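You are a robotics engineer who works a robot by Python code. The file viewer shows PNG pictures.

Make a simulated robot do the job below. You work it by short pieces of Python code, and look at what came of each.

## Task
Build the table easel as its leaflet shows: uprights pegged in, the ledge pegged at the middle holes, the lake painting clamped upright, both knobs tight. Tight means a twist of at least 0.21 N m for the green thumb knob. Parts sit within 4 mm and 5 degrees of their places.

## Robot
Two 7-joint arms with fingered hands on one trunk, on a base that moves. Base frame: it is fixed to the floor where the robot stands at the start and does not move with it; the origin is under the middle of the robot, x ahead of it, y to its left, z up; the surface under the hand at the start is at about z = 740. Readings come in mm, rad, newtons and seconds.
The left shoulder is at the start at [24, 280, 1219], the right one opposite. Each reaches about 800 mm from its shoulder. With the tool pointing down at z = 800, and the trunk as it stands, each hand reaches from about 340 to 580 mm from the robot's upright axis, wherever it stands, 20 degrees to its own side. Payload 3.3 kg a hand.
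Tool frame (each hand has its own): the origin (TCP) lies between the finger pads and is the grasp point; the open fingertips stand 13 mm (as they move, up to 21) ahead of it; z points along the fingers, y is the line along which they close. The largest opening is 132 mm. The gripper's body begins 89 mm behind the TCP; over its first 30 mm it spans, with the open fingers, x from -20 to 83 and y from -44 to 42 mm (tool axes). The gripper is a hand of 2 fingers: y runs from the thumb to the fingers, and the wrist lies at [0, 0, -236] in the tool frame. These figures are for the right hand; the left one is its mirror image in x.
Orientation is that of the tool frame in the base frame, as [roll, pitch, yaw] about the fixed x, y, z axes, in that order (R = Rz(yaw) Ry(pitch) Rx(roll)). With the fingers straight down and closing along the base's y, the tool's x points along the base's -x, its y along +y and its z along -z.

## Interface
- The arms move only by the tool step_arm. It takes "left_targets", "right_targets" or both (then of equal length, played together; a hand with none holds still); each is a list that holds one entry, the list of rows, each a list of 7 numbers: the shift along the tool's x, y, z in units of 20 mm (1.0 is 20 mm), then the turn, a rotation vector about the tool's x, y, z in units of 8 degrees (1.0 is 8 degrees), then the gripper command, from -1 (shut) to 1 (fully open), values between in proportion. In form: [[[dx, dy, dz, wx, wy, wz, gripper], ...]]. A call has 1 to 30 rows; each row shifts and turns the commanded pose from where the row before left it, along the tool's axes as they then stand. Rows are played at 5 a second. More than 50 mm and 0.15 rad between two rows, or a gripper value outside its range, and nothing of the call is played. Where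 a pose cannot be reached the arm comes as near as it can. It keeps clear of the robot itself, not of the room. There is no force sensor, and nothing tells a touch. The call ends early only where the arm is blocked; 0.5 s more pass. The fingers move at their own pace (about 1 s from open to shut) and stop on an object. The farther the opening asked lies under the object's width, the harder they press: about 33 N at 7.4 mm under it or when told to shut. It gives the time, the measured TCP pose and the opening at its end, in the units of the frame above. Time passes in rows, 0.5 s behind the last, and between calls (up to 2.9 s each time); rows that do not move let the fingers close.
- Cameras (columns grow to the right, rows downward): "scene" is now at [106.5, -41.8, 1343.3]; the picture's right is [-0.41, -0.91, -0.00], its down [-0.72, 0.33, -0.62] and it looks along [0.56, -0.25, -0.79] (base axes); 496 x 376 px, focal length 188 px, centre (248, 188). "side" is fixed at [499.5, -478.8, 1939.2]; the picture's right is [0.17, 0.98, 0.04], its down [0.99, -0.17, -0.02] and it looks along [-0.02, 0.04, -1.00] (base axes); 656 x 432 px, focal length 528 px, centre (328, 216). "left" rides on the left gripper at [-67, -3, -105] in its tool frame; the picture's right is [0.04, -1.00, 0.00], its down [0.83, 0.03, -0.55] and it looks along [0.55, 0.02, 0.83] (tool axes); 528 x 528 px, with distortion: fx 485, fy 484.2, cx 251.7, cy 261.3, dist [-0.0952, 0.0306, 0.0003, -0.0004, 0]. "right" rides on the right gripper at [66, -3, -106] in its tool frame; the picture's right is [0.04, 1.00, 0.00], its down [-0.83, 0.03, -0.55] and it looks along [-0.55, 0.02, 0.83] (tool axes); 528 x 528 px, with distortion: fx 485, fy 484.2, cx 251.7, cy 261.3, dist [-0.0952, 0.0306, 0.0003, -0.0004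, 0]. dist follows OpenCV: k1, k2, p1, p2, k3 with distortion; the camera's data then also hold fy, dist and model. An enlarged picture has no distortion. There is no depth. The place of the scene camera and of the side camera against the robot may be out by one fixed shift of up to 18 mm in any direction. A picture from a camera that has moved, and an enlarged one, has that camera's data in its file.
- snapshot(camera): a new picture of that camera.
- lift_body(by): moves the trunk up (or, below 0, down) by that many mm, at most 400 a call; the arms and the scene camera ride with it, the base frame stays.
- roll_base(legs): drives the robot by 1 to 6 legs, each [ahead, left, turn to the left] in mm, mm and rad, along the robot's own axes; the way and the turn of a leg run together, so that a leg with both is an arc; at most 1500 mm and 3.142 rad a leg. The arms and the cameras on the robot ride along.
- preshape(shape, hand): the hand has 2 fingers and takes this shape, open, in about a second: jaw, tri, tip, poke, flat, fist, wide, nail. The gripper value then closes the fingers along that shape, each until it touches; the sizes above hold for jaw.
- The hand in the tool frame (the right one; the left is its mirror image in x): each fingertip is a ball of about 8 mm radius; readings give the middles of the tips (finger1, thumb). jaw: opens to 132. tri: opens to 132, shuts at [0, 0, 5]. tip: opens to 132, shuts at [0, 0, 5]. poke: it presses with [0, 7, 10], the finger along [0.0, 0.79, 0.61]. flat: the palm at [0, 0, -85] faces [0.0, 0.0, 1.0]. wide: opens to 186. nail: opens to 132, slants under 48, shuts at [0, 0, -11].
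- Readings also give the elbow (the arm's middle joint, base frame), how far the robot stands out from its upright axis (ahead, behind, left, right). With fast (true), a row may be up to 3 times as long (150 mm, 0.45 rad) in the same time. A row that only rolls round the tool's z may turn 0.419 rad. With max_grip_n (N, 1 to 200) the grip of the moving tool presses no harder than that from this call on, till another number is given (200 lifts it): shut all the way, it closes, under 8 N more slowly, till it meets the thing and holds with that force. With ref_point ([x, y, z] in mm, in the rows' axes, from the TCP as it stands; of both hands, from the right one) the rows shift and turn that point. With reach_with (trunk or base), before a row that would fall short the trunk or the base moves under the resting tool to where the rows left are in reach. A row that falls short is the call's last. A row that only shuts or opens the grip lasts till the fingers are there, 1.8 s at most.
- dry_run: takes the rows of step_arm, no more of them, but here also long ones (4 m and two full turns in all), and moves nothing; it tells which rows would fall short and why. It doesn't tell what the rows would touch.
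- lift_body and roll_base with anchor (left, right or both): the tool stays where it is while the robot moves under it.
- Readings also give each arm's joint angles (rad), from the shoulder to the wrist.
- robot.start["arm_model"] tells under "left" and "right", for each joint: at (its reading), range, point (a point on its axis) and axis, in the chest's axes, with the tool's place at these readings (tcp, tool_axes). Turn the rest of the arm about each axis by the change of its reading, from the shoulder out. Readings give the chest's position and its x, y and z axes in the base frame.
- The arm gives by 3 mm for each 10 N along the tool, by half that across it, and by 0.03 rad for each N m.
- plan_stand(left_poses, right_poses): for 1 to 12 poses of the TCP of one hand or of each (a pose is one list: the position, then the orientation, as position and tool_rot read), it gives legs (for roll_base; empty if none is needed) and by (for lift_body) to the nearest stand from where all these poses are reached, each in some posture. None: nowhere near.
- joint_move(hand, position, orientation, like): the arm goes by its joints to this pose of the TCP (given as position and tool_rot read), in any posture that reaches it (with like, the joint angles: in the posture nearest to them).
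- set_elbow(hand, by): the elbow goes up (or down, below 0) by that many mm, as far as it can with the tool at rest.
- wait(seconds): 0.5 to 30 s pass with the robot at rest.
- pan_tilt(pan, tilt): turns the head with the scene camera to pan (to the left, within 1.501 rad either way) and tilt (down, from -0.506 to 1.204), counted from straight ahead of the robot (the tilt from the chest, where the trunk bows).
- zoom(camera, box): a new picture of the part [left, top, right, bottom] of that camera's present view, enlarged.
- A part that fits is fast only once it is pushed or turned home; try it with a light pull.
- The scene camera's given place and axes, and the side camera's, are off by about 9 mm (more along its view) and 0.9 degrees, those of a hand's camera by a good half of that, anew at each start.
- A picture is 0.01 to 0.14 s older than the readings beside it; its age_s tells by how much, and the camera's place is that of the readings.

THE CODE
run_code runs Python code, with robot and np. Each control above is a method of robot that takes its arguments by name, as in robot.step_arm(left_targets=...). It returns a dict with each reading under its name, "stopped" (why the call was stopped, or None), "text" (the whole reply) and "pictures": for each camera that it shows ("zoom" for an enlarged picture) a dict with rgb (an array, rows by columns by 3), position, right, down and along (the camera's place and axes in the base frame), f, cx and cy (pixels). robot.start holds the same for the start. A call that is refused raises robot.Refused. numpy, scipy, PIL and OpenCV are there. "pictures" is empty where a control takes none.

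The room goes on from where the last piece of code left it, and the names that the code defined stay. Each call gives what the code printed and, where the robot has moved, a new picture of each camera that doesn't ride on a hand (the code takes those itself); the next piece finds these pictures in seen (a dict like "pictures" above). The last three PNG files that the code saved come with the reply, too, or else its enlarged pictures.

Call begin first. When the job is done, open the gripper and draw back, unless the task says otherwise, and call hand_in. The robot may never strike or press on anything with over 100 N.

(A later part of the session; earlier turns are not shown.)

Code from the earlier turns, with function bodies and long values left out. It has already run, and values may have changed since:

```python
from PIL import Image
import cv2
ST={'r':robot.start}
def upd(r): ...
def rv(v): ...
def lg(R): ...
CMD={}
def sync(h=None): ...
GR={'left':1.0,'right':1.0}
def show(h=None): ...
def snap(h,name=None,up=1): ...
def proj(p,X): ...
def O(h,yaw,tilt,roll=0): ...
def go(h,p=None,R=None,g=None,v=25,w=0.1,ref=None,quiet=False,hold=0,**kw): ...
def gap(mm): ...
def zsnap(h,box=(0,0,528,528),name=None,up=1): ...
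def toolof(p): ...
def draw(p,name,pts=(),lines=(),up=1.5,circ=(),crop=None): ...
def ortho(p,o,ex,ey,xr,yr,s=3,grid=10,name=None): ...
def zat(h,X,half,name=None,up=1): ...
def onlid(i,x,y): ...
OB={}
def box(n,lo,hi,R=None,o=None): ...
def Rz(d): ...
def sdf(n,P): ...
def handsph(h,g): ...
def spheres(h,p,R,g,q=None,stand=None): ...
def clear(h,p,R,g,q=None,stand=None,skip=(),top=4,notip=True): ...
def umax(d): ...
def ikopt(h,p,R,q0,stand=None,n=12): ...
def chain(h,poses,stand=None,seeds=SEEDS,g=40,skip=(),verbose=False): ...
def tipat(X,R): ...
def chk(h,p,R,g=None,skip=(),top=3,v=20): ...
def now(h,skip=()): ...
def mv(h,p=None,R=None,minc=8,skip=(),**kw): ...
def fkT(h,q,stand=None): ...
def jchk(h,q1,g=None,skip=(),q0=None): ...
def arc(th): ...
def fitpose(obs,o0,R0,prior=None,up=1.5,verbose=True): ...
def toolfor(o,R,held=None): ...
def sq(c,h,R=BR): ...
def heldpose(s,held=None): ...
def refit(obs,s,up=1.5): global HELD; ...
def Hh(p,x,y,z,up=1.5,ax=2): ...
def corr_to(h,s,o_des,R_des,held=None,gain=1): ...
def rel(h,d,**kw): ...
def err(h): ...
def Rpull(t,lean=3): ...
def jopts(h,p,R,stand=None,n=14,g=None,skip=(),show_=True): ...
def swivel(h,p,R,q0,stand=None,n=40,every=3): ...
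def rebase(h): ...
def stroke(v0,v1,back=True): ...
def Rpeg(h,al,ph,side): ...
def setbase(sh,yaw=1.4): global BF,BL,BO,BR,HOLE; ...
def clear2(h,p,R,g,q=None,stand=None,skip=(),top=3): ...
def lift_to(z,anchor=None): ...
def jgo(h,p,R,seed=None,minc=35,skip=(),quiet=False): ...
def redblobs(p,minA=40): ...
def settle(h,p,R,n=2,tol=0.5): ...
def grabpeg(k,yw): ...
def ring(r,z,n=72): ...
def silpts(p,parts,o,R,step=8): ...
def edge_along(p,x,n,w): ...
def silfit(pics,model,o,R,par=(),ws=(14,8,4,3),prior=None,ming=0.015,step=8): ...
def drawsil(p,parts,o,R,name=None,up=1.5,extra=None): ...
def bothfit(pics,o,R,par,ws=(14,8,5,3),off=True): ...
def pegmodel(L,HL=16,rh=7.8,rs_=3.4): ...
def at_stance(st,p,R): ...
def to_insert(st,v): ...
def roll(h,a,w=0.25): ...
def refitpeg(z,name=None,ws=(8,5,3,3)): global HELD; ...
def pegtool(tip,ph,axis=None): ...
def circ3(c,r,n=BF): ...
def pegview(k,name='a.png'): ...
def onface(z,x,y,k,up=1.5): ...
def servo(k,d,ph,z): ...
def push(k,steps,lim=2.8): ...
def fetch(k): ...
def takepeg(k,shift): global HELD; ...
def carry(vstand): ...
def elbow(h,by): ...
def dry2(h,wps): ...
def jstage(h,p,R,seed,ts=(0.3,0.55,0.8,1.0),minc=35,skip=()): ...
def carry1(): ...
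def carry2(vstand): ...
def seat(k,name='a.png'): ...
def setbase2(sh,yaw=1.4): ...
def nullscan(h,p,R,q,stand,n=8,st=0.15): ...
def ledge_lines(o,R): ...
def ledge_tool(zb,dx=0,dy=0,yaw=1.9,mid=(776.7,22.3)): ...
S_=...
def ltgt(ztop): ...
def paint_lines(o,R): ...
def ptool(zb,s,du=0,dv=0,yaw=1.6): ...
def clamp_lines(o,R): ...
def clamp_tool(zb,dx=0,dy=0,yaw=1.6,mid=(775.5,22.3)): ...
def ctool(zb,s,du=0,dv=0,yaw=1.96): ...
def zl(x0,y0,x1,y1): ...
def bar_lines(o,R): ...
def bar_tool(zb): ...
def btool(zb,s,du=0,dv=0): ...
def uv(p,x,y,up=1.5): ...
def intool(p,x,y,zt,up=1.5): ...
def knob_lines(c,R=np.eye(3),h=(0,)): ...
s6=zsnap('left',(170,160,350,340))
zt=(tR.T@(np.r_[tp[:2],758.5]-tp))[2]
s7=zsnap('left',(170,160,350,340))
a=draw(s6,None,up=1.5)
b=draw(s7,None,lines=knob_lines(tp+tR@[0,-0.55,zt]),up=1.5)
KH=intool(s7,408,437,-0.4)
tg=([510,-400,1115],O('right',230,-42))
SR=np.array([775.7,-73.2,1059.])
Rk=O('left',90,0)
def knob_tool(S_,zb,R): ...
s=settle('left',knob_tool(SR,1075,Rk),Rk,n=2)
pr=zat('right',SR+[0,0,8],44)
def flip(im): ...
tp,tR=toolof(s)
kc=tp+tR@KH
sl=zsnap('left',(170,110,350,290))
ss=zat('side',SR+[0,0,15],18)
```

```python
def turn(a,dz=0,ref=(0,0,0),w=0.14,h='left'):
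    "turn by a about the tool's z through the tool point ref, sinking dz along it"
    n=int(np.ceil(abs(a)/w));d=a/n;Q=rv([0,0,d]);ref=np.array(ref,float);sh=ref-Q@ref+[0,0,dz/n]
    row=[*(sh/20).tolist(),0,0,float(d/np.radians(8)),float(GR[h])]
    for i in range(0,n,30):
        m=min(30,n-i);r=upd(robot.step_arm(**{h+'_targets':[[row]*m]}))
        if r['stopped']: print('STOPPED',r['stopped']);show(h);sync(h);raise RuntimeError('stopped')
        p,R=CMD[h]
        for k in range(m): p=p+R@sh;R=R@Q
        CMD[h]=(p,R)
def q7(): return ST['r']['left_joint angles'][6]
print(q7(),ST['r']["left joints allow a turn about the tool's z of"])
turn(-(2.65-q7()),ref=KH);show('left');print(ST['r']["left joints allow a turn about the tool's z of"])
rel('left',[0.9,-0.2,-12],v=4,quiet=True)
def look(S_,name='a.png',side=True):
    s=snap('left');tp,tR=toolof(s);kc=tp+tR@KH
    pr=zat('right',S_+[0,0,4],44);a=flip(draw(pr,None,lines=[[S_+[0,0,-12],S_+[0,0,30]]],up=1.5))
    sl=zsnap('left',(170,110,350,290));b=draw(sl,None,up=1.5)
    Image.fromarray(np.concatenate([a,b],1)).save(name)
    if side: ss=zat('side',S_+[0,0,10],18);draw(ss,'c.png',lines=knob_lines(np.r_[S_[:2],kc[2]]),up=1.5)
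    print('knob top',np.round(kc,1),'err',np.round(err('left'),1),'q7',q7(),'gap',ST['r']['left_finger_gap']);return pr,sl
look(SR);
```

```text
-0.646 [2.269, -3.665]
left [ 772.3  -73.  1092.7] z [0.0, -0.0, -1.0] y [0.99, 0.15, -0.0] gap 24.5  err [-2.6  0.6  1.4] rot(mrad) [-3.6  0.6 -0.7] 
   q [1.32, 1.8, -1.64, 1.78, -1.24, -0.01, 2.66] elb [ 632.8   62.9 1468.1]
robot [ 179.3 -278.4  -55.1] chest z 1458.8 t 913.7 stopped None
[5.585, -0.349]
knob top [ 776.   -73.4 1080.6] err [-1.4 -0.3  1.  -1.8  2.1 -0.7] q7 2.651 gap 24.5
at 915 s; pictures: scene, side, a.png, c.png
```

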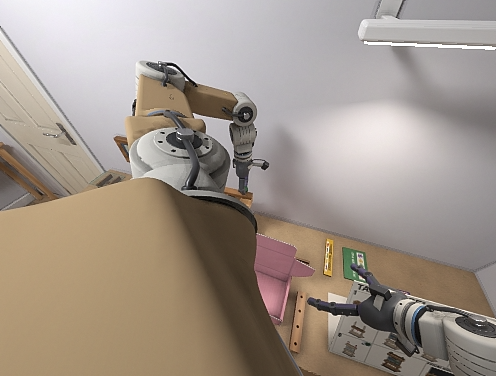

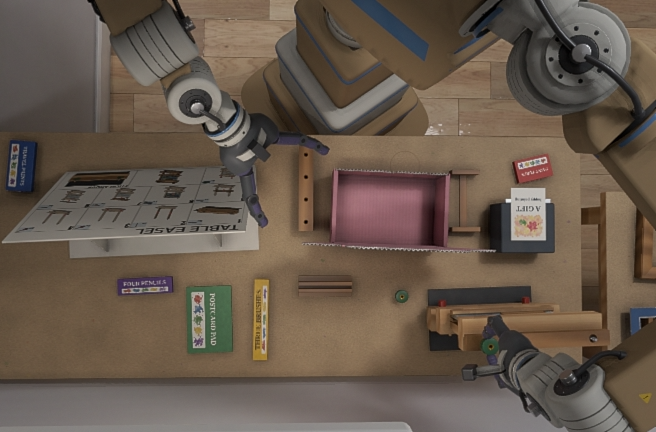

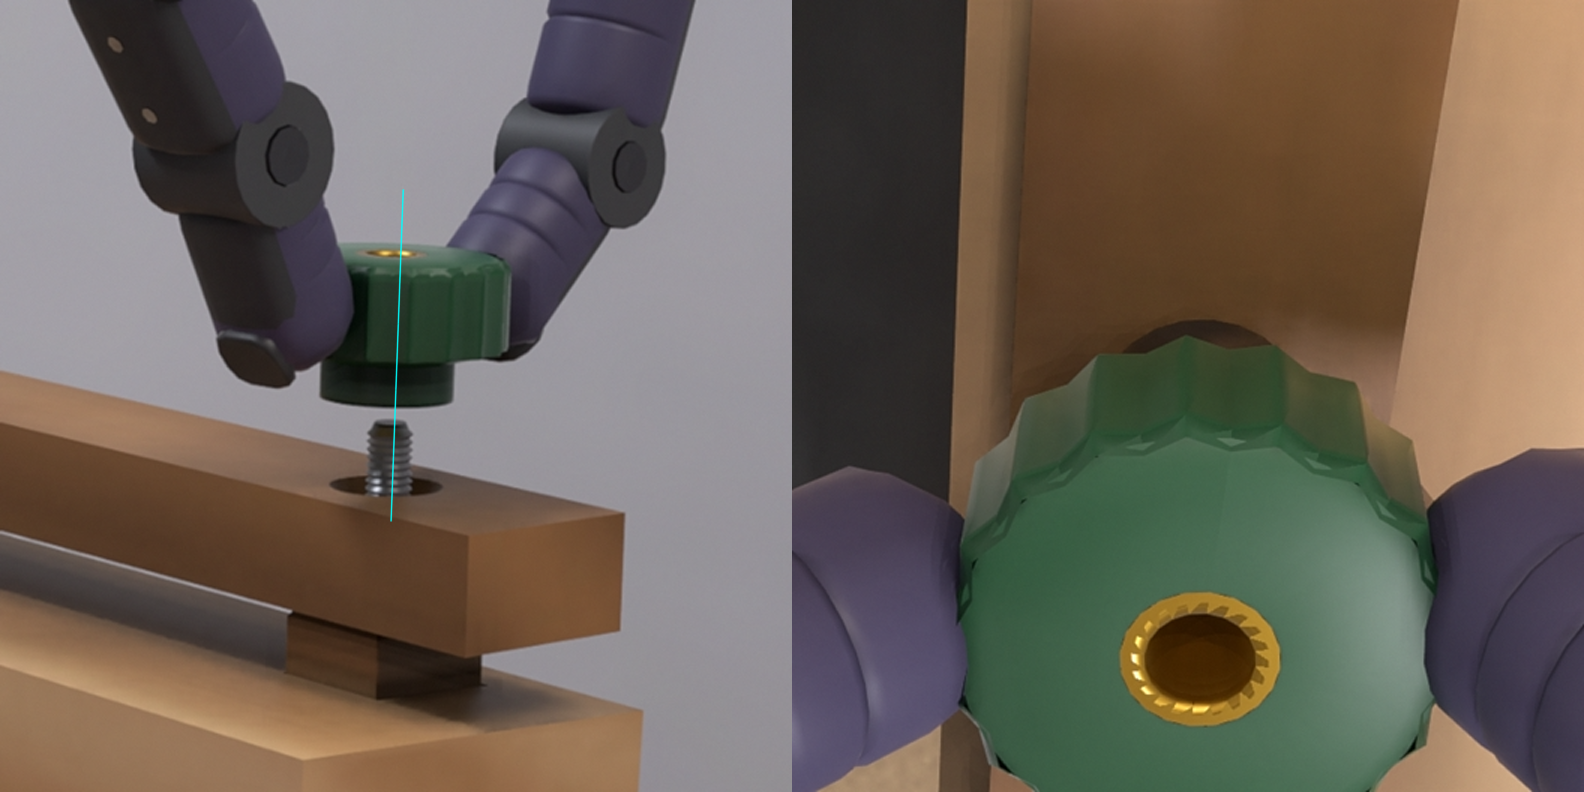

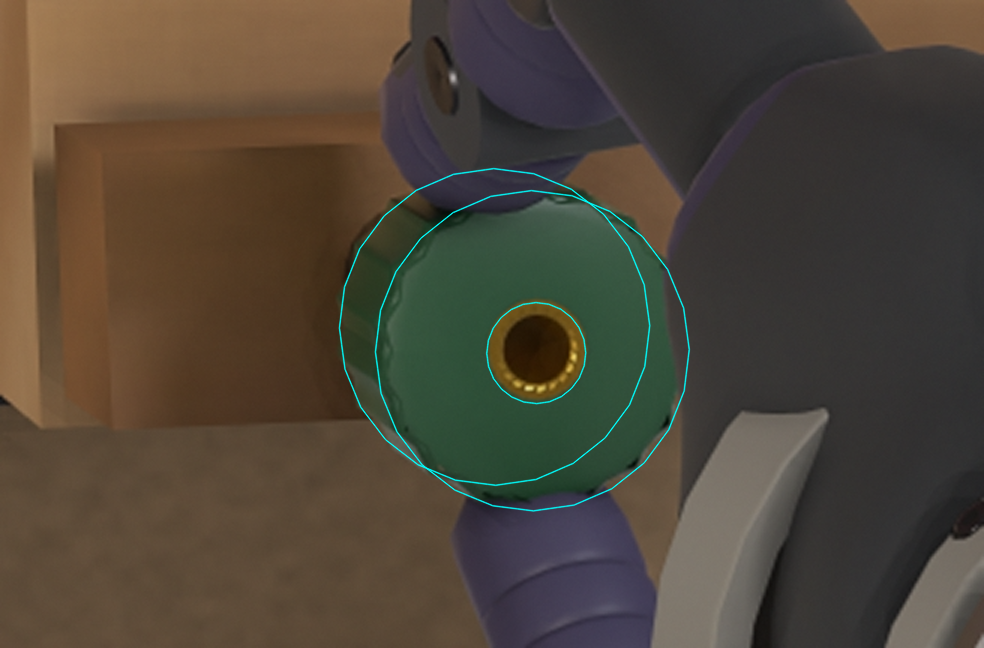

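```python
rel('left',[0.5,0.1,-2],quiet=True);print(np.round(err('left'),1))
for k in range(3):
    rel('left',[0,0,-1.3],quiet=True);s=snap('left');tp,tR=toolof(s);print(k,np.round(tp+tR@KH,1),np.round(err('left'),1))
look(SR);
```

```text
[-1.4 -0.3  0.8 -3.8  1.8  1.3]
0 [ 776.3  -73.4 1077.7] [-1.6 -0.3  1.6 -3.6  0.6  1.3]
1 [ 776.7  -73.1 1076.3] [-0.4  0.   2.  -1.7  0.9  1.3]
2 [ 775.4  -73.5 1075.4] [-1.4  0.2  1.8 -3.6  0.6 -0.7]
knob top [ 775.4  -73.5 1075.4] err [-1.4  0.2  1.8 -3.6  0.6 -0.7] q7 2.653 gap 24.6
at 917 s; pictures: scene, side, a.png, c.png
```

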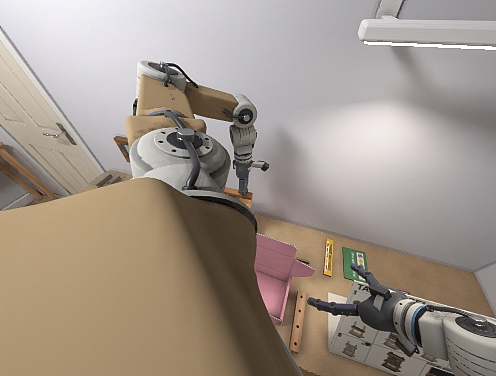

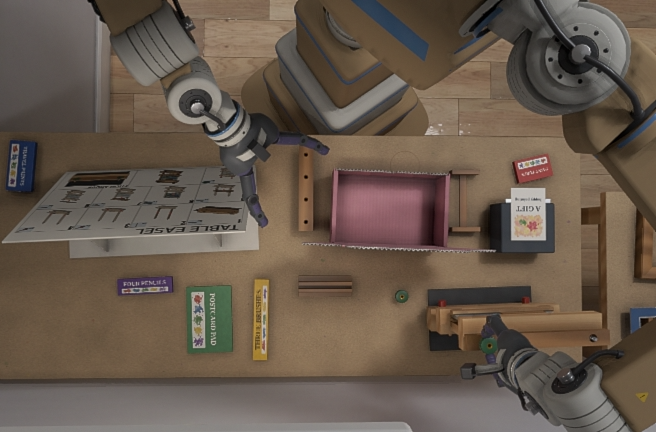

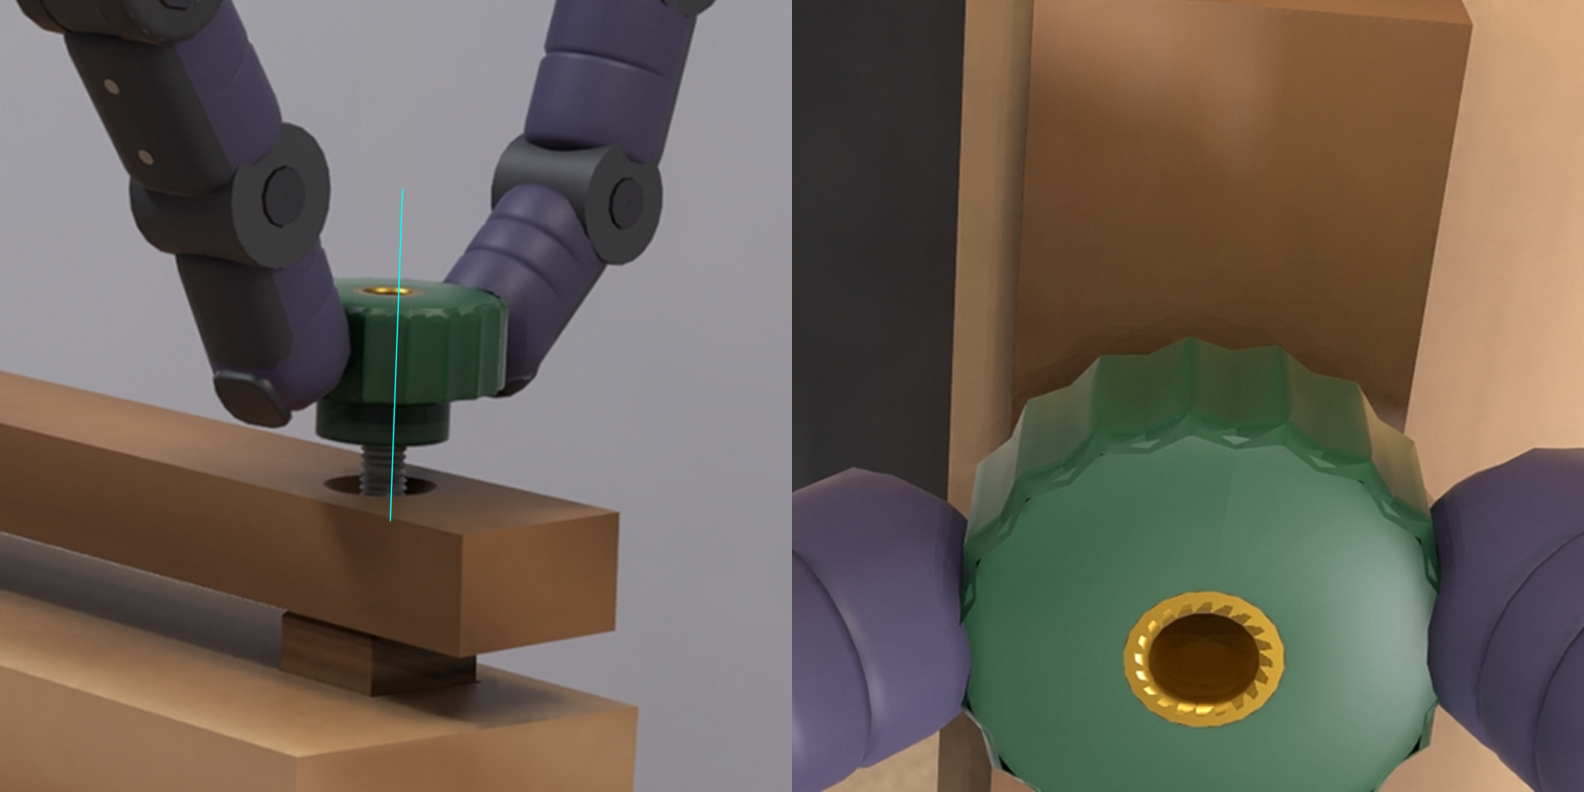

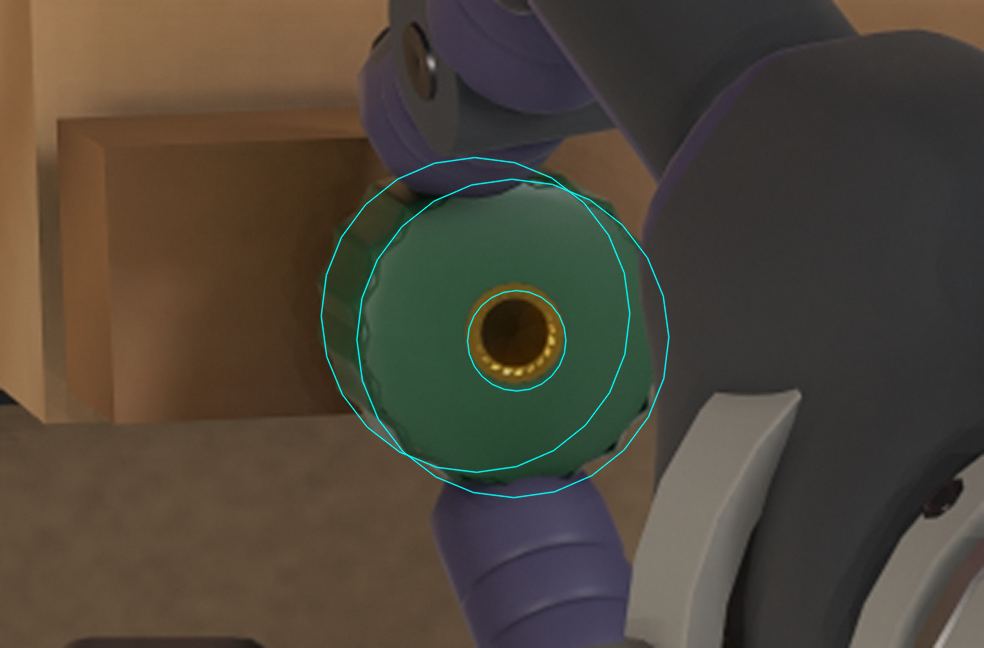

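```python
rel('left',[0.4,0,-0.5],quiet=True)
turn(2.65,dz=0.7,ref=KH);s=snap('left');tp,tR=toolof(s);print(np.round(tp+tR@KH,1),np.round(err('left'),1))
turn(2.65,dz=0.6,ref=KH)
look(SR);
```

```text
[ 776.9  -74.4 1072.1] [-0.9 -1.1 -0.1 -3.   0.3  5.3]
knob top [ 776.7  -72.7 1074. ] err [-1.   0.8  1.7  1.8  0.2  4.1] q7 -2.573 gap 24.6
at 926 s; pictures: scene, side, a.png, c.png
```

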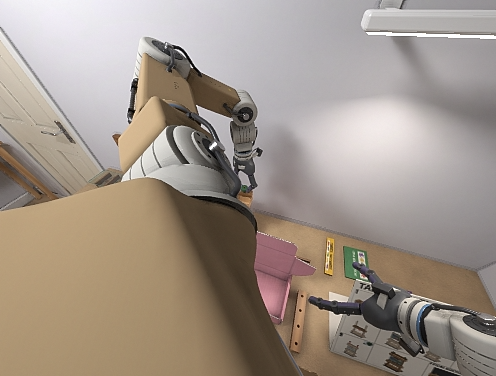

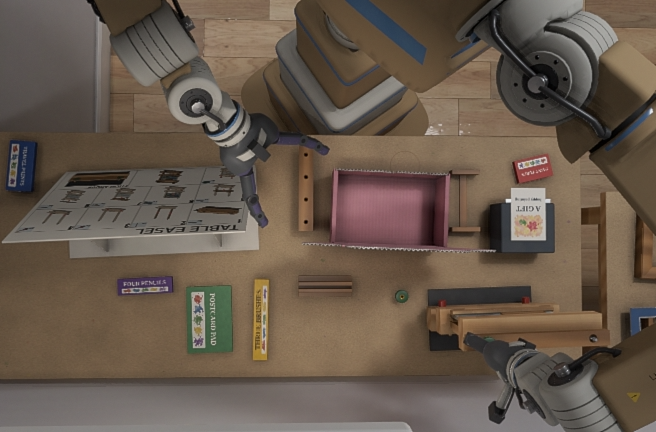

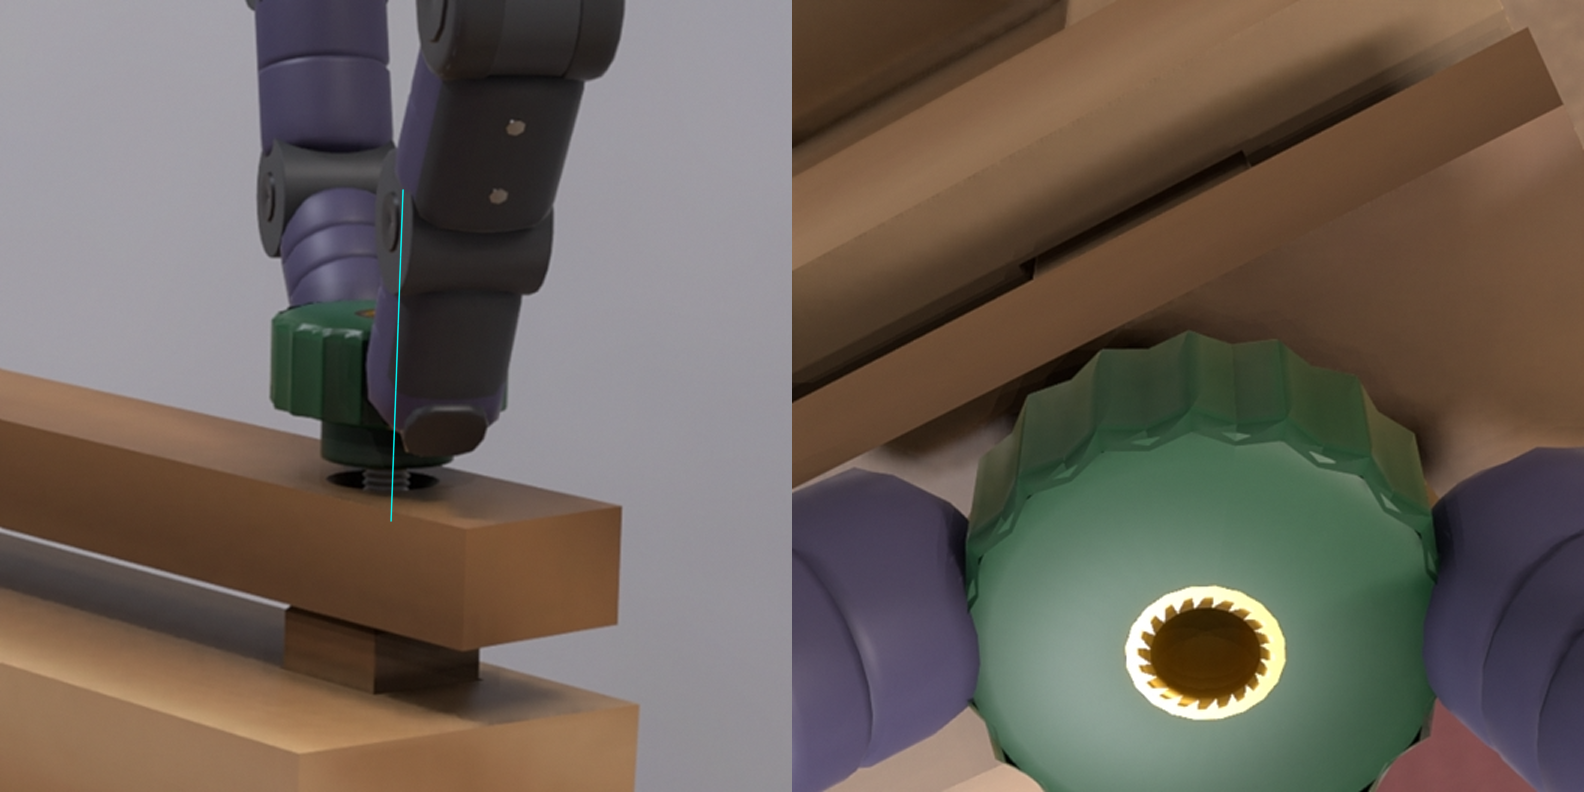

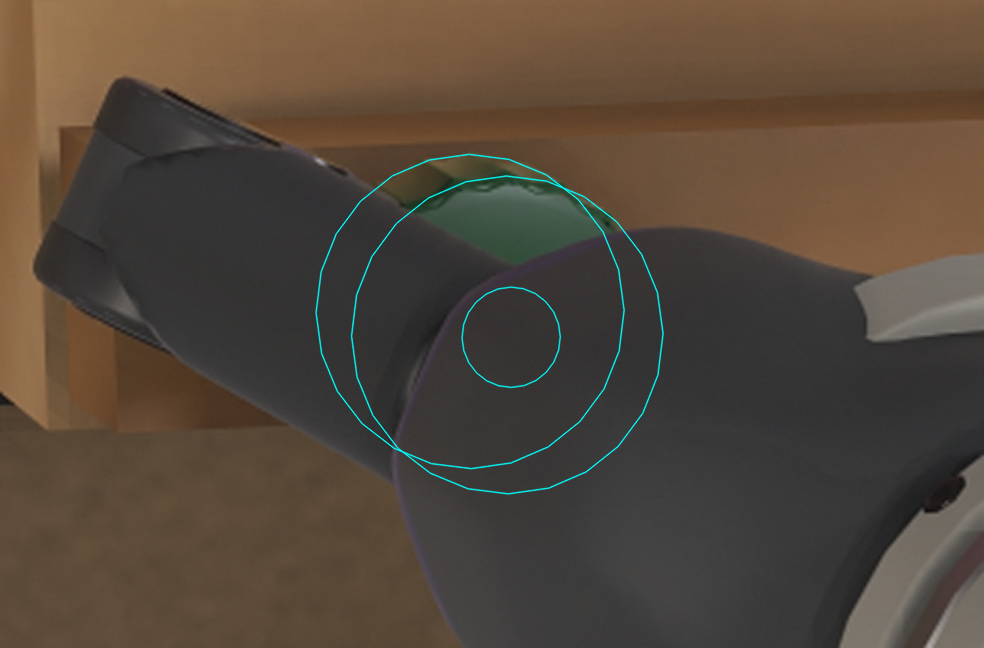

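```python
go('left',g=gap(42),hold=3,quiet=True)
turn(-5.3,ref=KH)
pr,sl=look(SR);print(ST['r']['left_joint angles'])
```

```text
knob top [ 776.8  -74.1 1074.4] err [-1.2 -1.1  2.1 -1.4 -1.   4.3] q7 2.693 gap 41.5
[0.951, 1.784, -1.414, 1.773, -1.1, 0.03, 2.693]
at 936 s; pictures: scene, side, a.png, c.png
```

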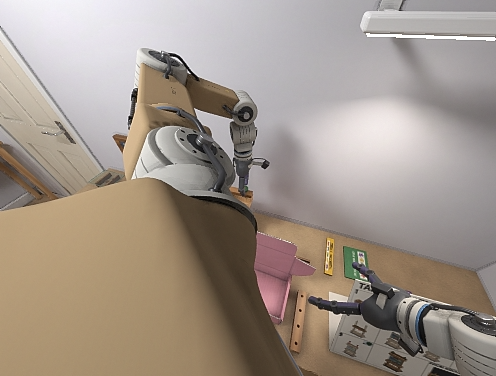

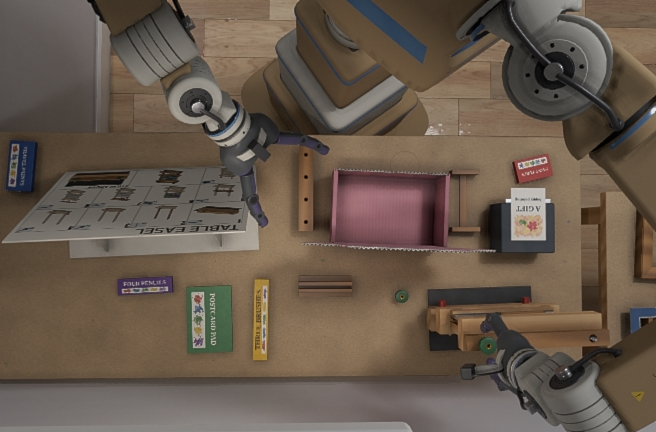

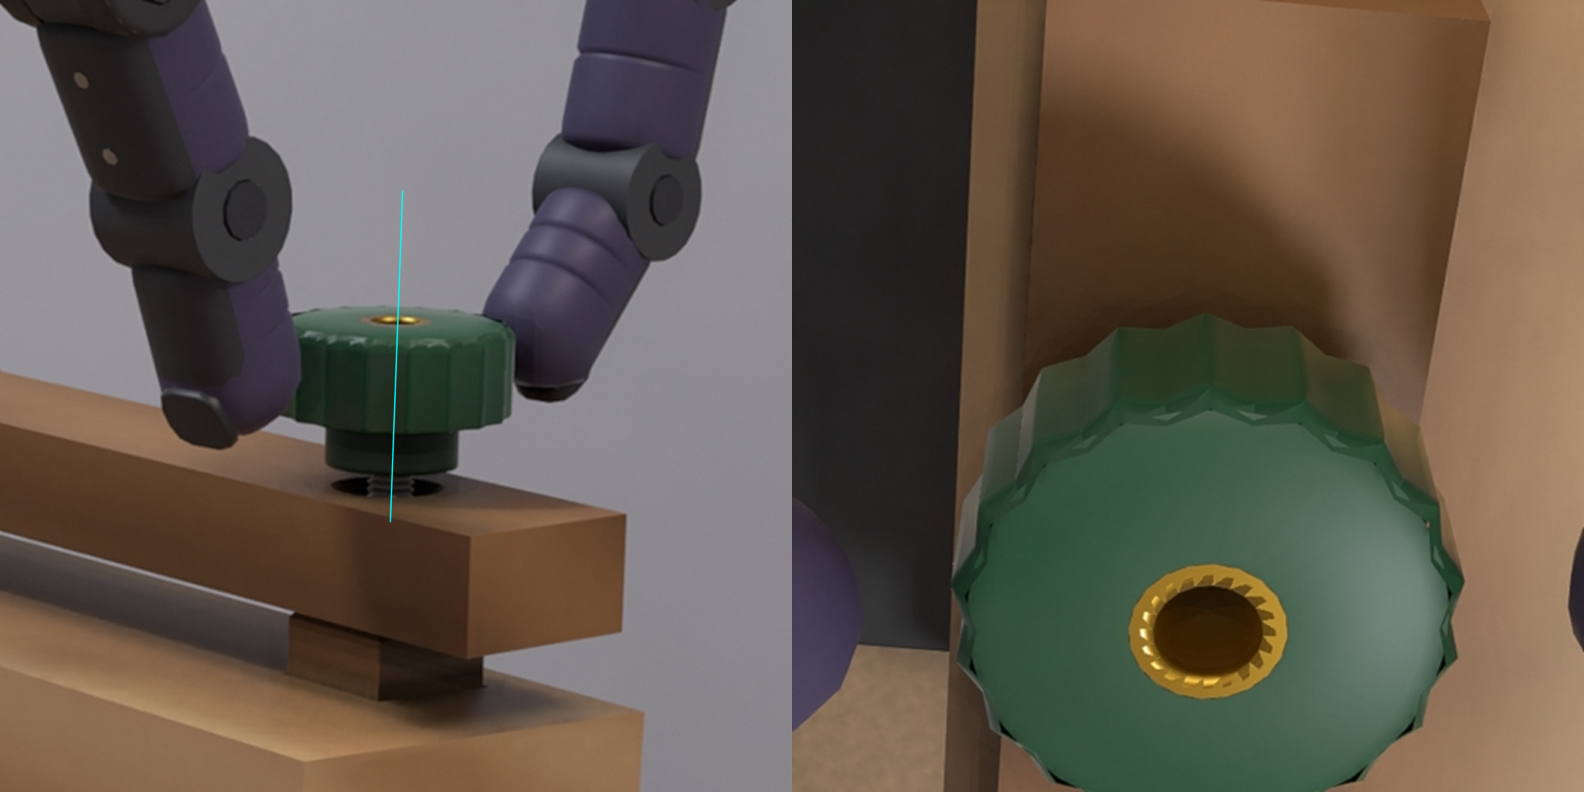

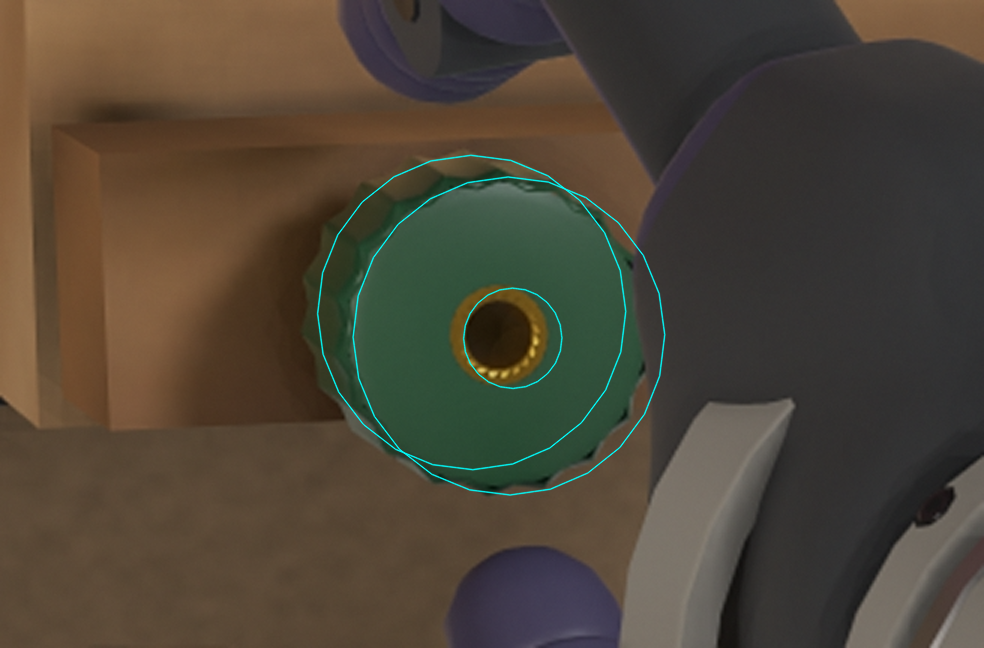

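```python
def kstate(sl):
    "knob centre in the tool frame (from the brass ring) and the phase of its ridges, degrees"
    im=sl['rgb'].astype(float);g=(im[...,1]-0.5*(im[...,0]+im[...,2]))/(im.sum(2)+20)
    tp,tR=toolof(sl);th=np.radians(np.arange(-50,50,0.5));out=0
    for r_ in (13.9,14.2,14.5):
        P=np.stack([KH[0]-r_*np.cos(th),KH[1]+r_*np.sin(th),np.full_like(th,KH[2]+12.0)],1)
        q=proj(sl,tp+P@tR.T).astype(np.float32);v=cv2.remap(g.astype(np.float32),q[None,:,0],q[None,:,1],cv2.INTER_LINEAR)[0]
        v=v-np.polyval(np.polyfit(th,v,3),th);out=out+np.sum(v*np.hanning(len(th))*np.exp(1j*18*th))
    return np.degrees(np.angle(out))/18,abs(out)
LOG=[]
def step(a,dz,tag=''):
    turn(a,dz=dz,ref=KH);e=err('left');sl=zsnap('left',(170,110,350,290));ph=kstate(sl);tp,tR=toolof(sl);e2=lg(tR@CMD['left'][1].T)[2]*1000
    LOG.append((q7(),e[5],e2,ph[0],sl['id']));print(tag,'q7 %.3f lag %.1f %.1f  phase %.1f (%.2f) pos err'%(q7(),e[5],e2,*ph),np.round(e[:3],1),'gap',ST['r']['left_finger_gap'],ST['r']['left_fingertips'])
    return sl,(e[5]+e2)/2,ph[0]
rel('left',[0,0,-2.6],quiet=True)
go('left',g=-1,hold=5,max_grip_n=18,quiet=True)
for k in range(6): sl,lag,ph=step(0.4,0.27,k)
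look(SR);
```

```text
0 q7 2.288 lag -1.7 -1.5  phase -2.1 (5.77) pos err [-0.2  0.6  1.7] gap 24.6 [[-0.3, 20.0, 5.1], [0.1, -18.3, 4.1]]
1 q7 1.897 lag 1.3 0.2  phase -2.0 (4.20) pos err [-0.5  0.4  2.6] gap 24.6 [[-0.3, 20.0, 5.1], [0.1, -18.3, 4.1]]
2 q7 1.501 lag 1.3 2.2  phase -2.5 (3.61) pos err [-1.   0.2  2.8] gap 24.6 [[-0.3, 20.0, 5.1], [0.1, -18.3, 4.1]]
3 q7 1.105 lag 2.3 2.6  phase -2.9 (3.30) pos err [-0.6 -0.3  2.6] gap 24.6 [[-0.3, 20.0, 5.1], [0.1, -18.3, 4.1]]
4 q7 0.703 lag 0.3 -0.7  phase -3.1 (4.33) pos err [-0.6 -0.3  3.1] gap 24.6 [[-0.3, 20.0, 5.1], [0.1, -18.3, 4.1]]
5 q7 0.311 lag 3.3 2.9  phase -2.7 (4.34) pos err [-1.3  0.1  3.3] gap 24.6 [[-0.3, 20.0, 5.1], [0.1, -18.3, 4.1]]
knob top [ 776.4  -73.4 1070.9] err [-1.3  0.1  3.3 -1.3 -0.4  3.3] q7 0.311 gap 24.6
at 944 s; pictures: scene, side, a.png, c.png
```

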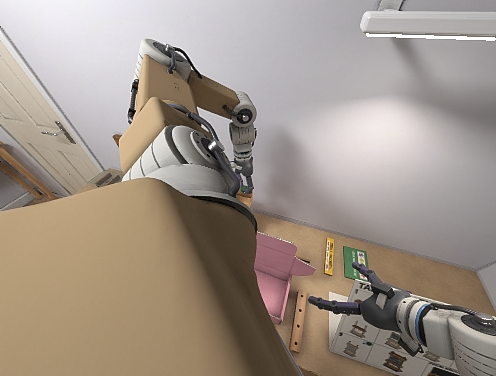

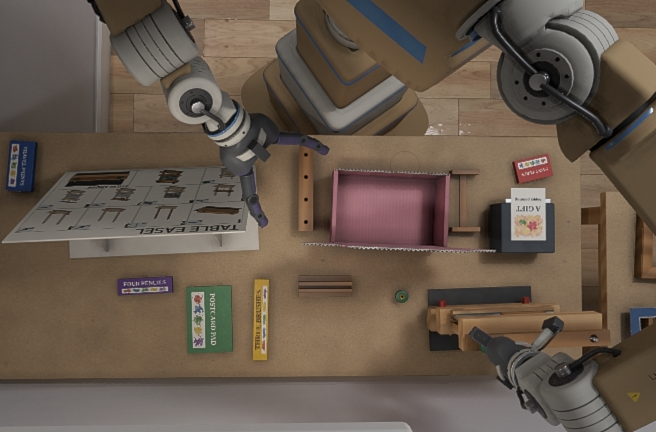

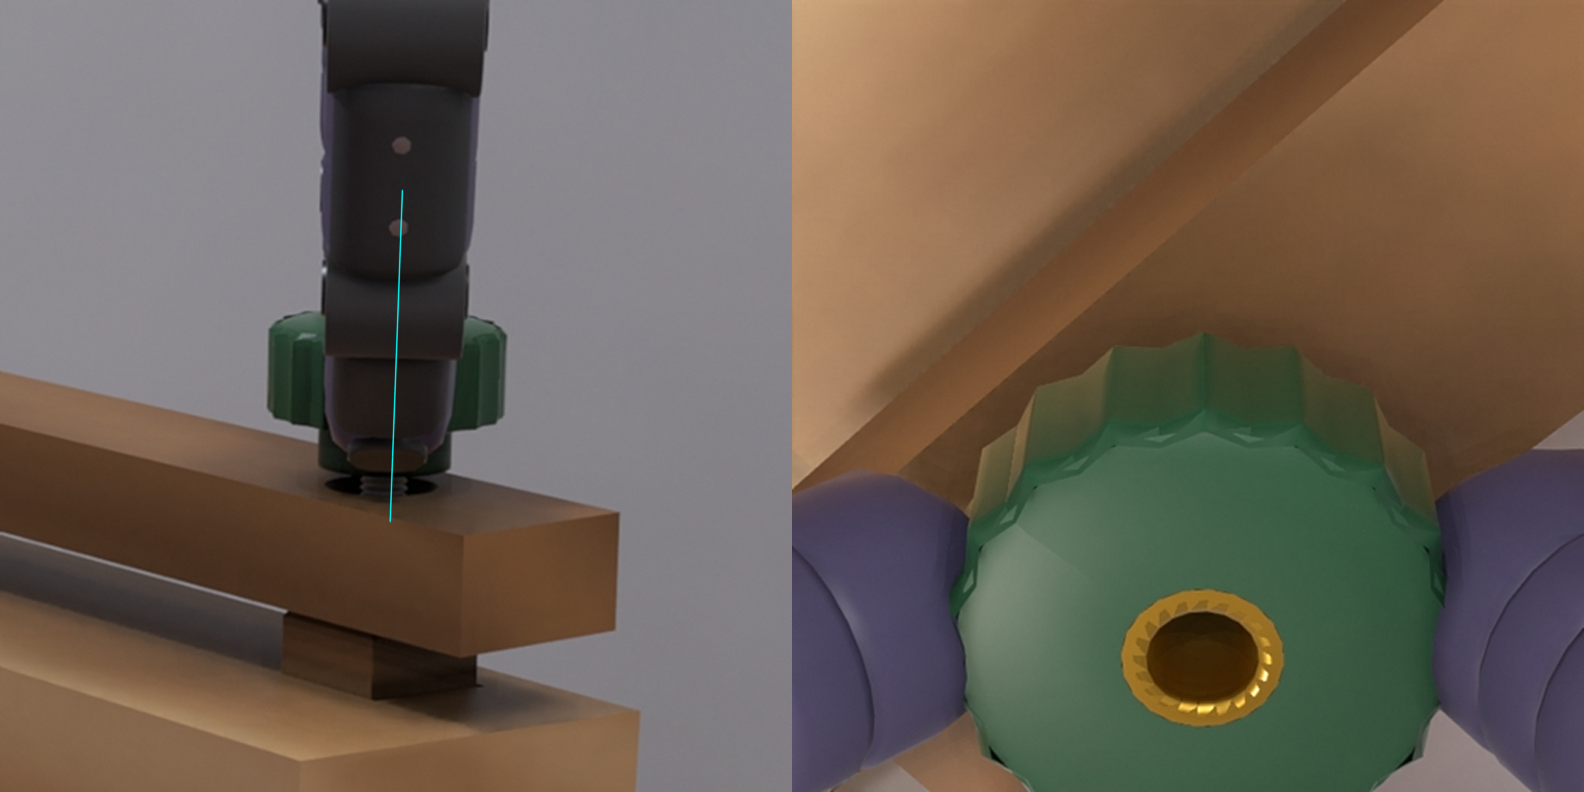

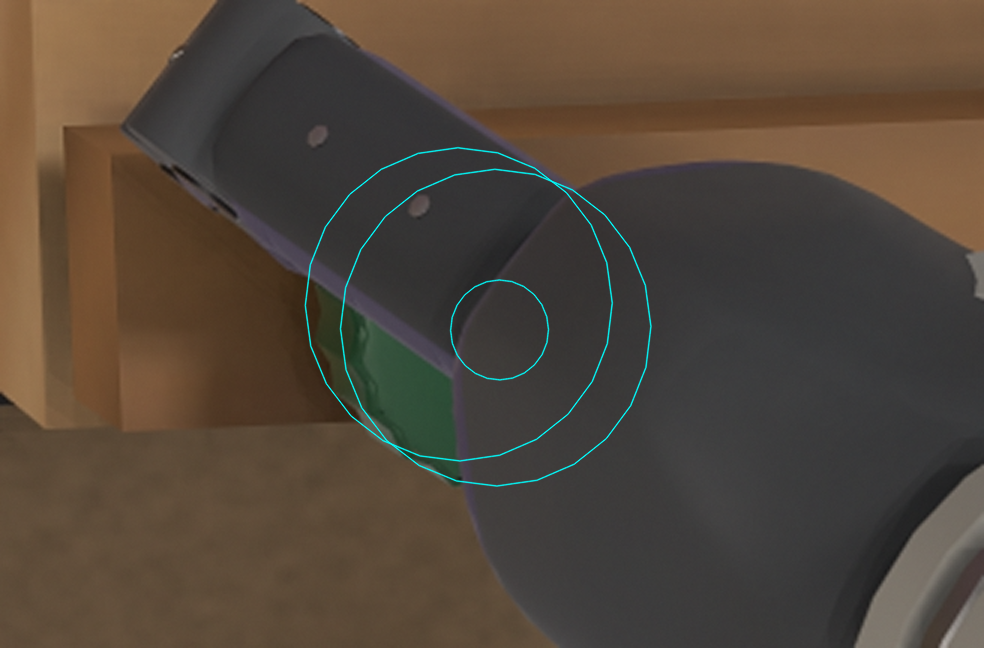

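```python
def stroke(stepsz=0.45,qend=-2.55,lagmax=9,slipmax=3.0):
    ph0=None
    while q7()>qend+0.15:
        a=min(stepsz,q7()-qend);sl,lag,ph=step(a,0.16*a)
        if ph0 is None: ph0=ph
        d=(ph-ph0+10)%20-10
        if lag>lagmax or abs(d)>slipmax: print('resistance: lag',lag,'slip',d);return True
    return False
def regrip(F,qs=2.65):
    go('left',g=gap(42),hold=3,quiet=True);turn(-(qs-q7()),ref=KH);r=look(S_,side=False);go('left',g=-1,hold=5,max_grip_n=F,quiet=True);return r
S_=SR
rel('left',[0,0,1.2],quiet=True)
if not stroke():
    regrip(18)
```

```text
q7 -0.143 lag 0.3 0.1  phase -2.4 (5.07) pos err [-1.7 -1.   1.1] gap 24.5 [[-0.3, 20.0, 5.1], [0.1, -18.3, 4.1]]
 q7 -0.590 lag -0.7 -1.1  phase -2.5 (4.77) pos err [-2.1 -0.8  1.1] gap 24.5 [[-0.3, 20.0, 5.1], [0.1, -18.3, 4.1]]
 q7 -1.033 lag -3.7 -3.7  phase -2.7 (4.64) pos err [-0.9  0.5  2.6] gap 24.5 [[-0.3, 20.0, 5.1], [0.1, -18.3, 4.1]]
 q7 -1.477 lag -0.7 -0.3  phase -2.6 (5.65) pos err [-0.5  0.7  2.6] gap 24.5 [[-0.3, 20.0, 5.1], [0.1, -18.3, 4.1]]
 q7 -1.913 lag -1.7 -2.3  phase -2.2 (4.89) pos err [-3.   0.4  2.8] gap 24.5 [[-0.3, 20.0, 5.1], [0.1, -18.3, 4.1]]
 q7 -2.358 lag 0.1 -0.6  phase -3.1 (4.48) pos err [-3.   0.2  2.7] gap 24.6 [[-0.3, 20.0, 5.1], [0.1, -18.3, 4.1]]
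 q7 -2.548 lag 1.1 1.0  phase -3.7 (4.94) pos err [-2.7  0.5  3.1] gap 24.5 [[-0.3, 20.0, 5.1], [0.2, -20.0, 4.2]]
knob top [ 774.6  -72.3 1072.2] err [-2.7  1.6  3.8  4.2  3.7  0.3] q7 2.616 gap 41.9
at 966 s; pictures: scene, side, a.png
```

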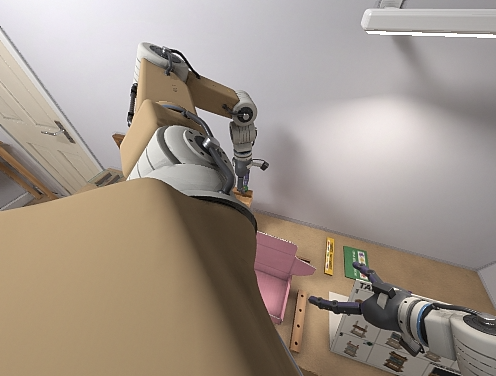

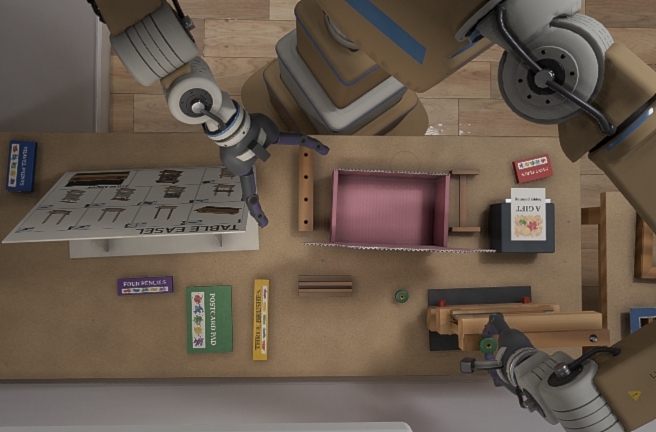

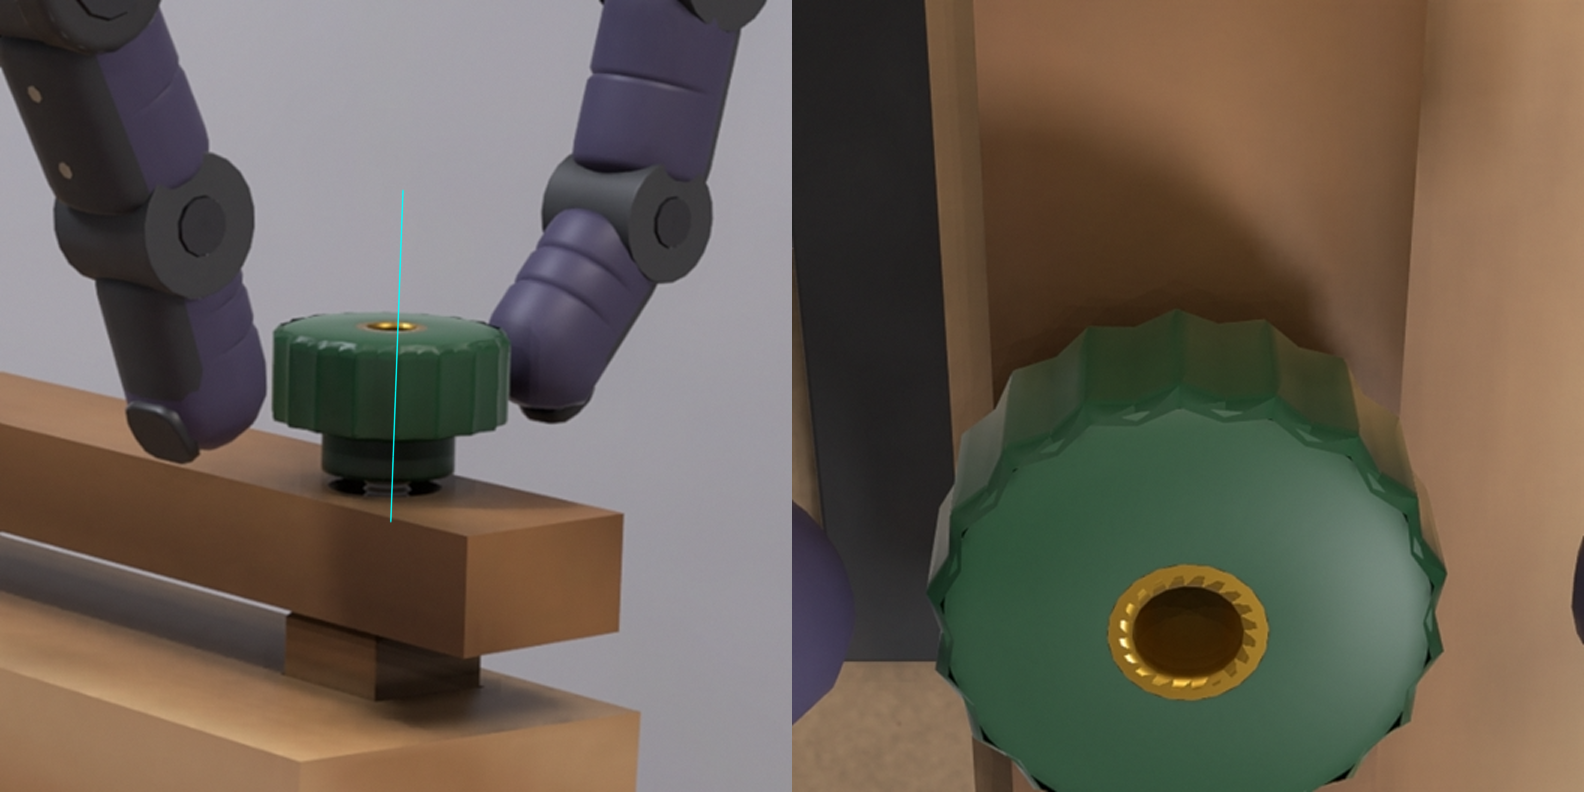

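```python
def regrip(F,ztop,qs=2.65):
    go('left',g=gap(42),hold=3,quiet=True);turn(-(qs-q7()),ref=KH)
    s=snap('left');tp,tR=toolof(s);d=np.r_[S_[:2],ztop]-(tp+tR@KH);rel('left',0.8*d,quiet=True)
    r=look(S_,side=False);go('left',g=-1,hold=5,max_grip_n=F,quiet=True);return r
S_=np.array([776.1,-73.2,1059.])
rel('left',[0.8,-0.5,-0.5],quiet=True)
if not stroke():
    regrip(18,1069.3)
else: look(S_)
```

```text
q7 2.149 lag -5.7 -5.4  phase 2.9 (2.36) pos err [-2.5  0.6  3.5] gap 25.0 [[0.6, 20.0, 5.5], [0.3, -19.1, 3.7]]
 q7 1.705 lag -7.7 -6.6  phase 2.3 (1.92) pos err [-2.6  0.7  3.5] gap 25.0 [[0.6, 20.0, 5.5], [0.3, -19.1, 3.7]]
 q7 1.255 lag -5.7 -4.8  phase 1.1 (1.84) pos err [-2.3  1.6  4.5] gap 25.0 [[0.6, 20.0, 5.5], [0.3, -19.1, 3.7]]
 q7 0.815 lag -1.7 -2.3  phase 0.1 (1.80) pos err [-1.1  0.4  4.5] gap 24.8 [[0.6, 20.0, 5.5], [0.3, -19.1, 3.7]]
 q7 0.374 lag -0.7 -1.5  phase 1.2 (2.33) pos err [-1.7 -0.4  2.8] gap 24.7 [[0.6, 20.0, 5.5], [0.3, -19.1, 3.7]]
 q7 -0.086 lag -4.7 -4.6  phase 1.8 (2.47) pos err [-2.3 -0.8  2.7] gap 24.8 [[0.6, 20.0, 5.5], [0.3, -19.1, 3.7]]
 q7 -0.532 lag -5.7 -5.6  phase 2.4 (2.26) pos err [-1.9  0.2  3.9] gap 24.8 [[0.6, 20.0, 5.5], [0.3, -19.1, 3.7]]
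 q7 -0.979 lag -5.7 -6.1  phase 1.9 (2.24) pos err [-2.7 -0.2  3.4] gap 24.8 [[0.6, 20.0, 5.5], [0.3, -19.1, 3.7]]
 q7 -1.417 lag -5.7 -5.2  phase 2.5 (2.27) pos err [-2.9 -0.1  3.7] gap 24.8 [[0.6, 20.0, 5.5], [0.3, -19.1, 3.7]]
 q7 -1.866 lag -5.7 -5.7  phase 3.5 (2.09) pos err [-1.4 -0.2  3.8] gap 24.8 [[0.6, 20.0, 5.5], [0.3, -19.1, 3.7]]
 q7 -2.311 lag -5.9 -6.5  phase 1.3 (1.55) pos err [-1.9  0.4  4. ] gap 24.8 [[0.6, 20.0, 5.5], [0.3, -19.1, 3.7]]
 q7 -2.538 lag -5.9 -5.0  phase -0.1 (1.57) pos err [-2.2 -0.1  4.2] gap 24.8 [[0.6, 20.0, 5.5], [0.3, -19.1, 3.7]]
knob top [ 776.6  -73.3 1068.7] err [ -1.8  -0.1   2.5   0.2   3.4 -13.7] q7 2.599 gap 41.8
at 994 s; pictures: scene, side, a.png
```

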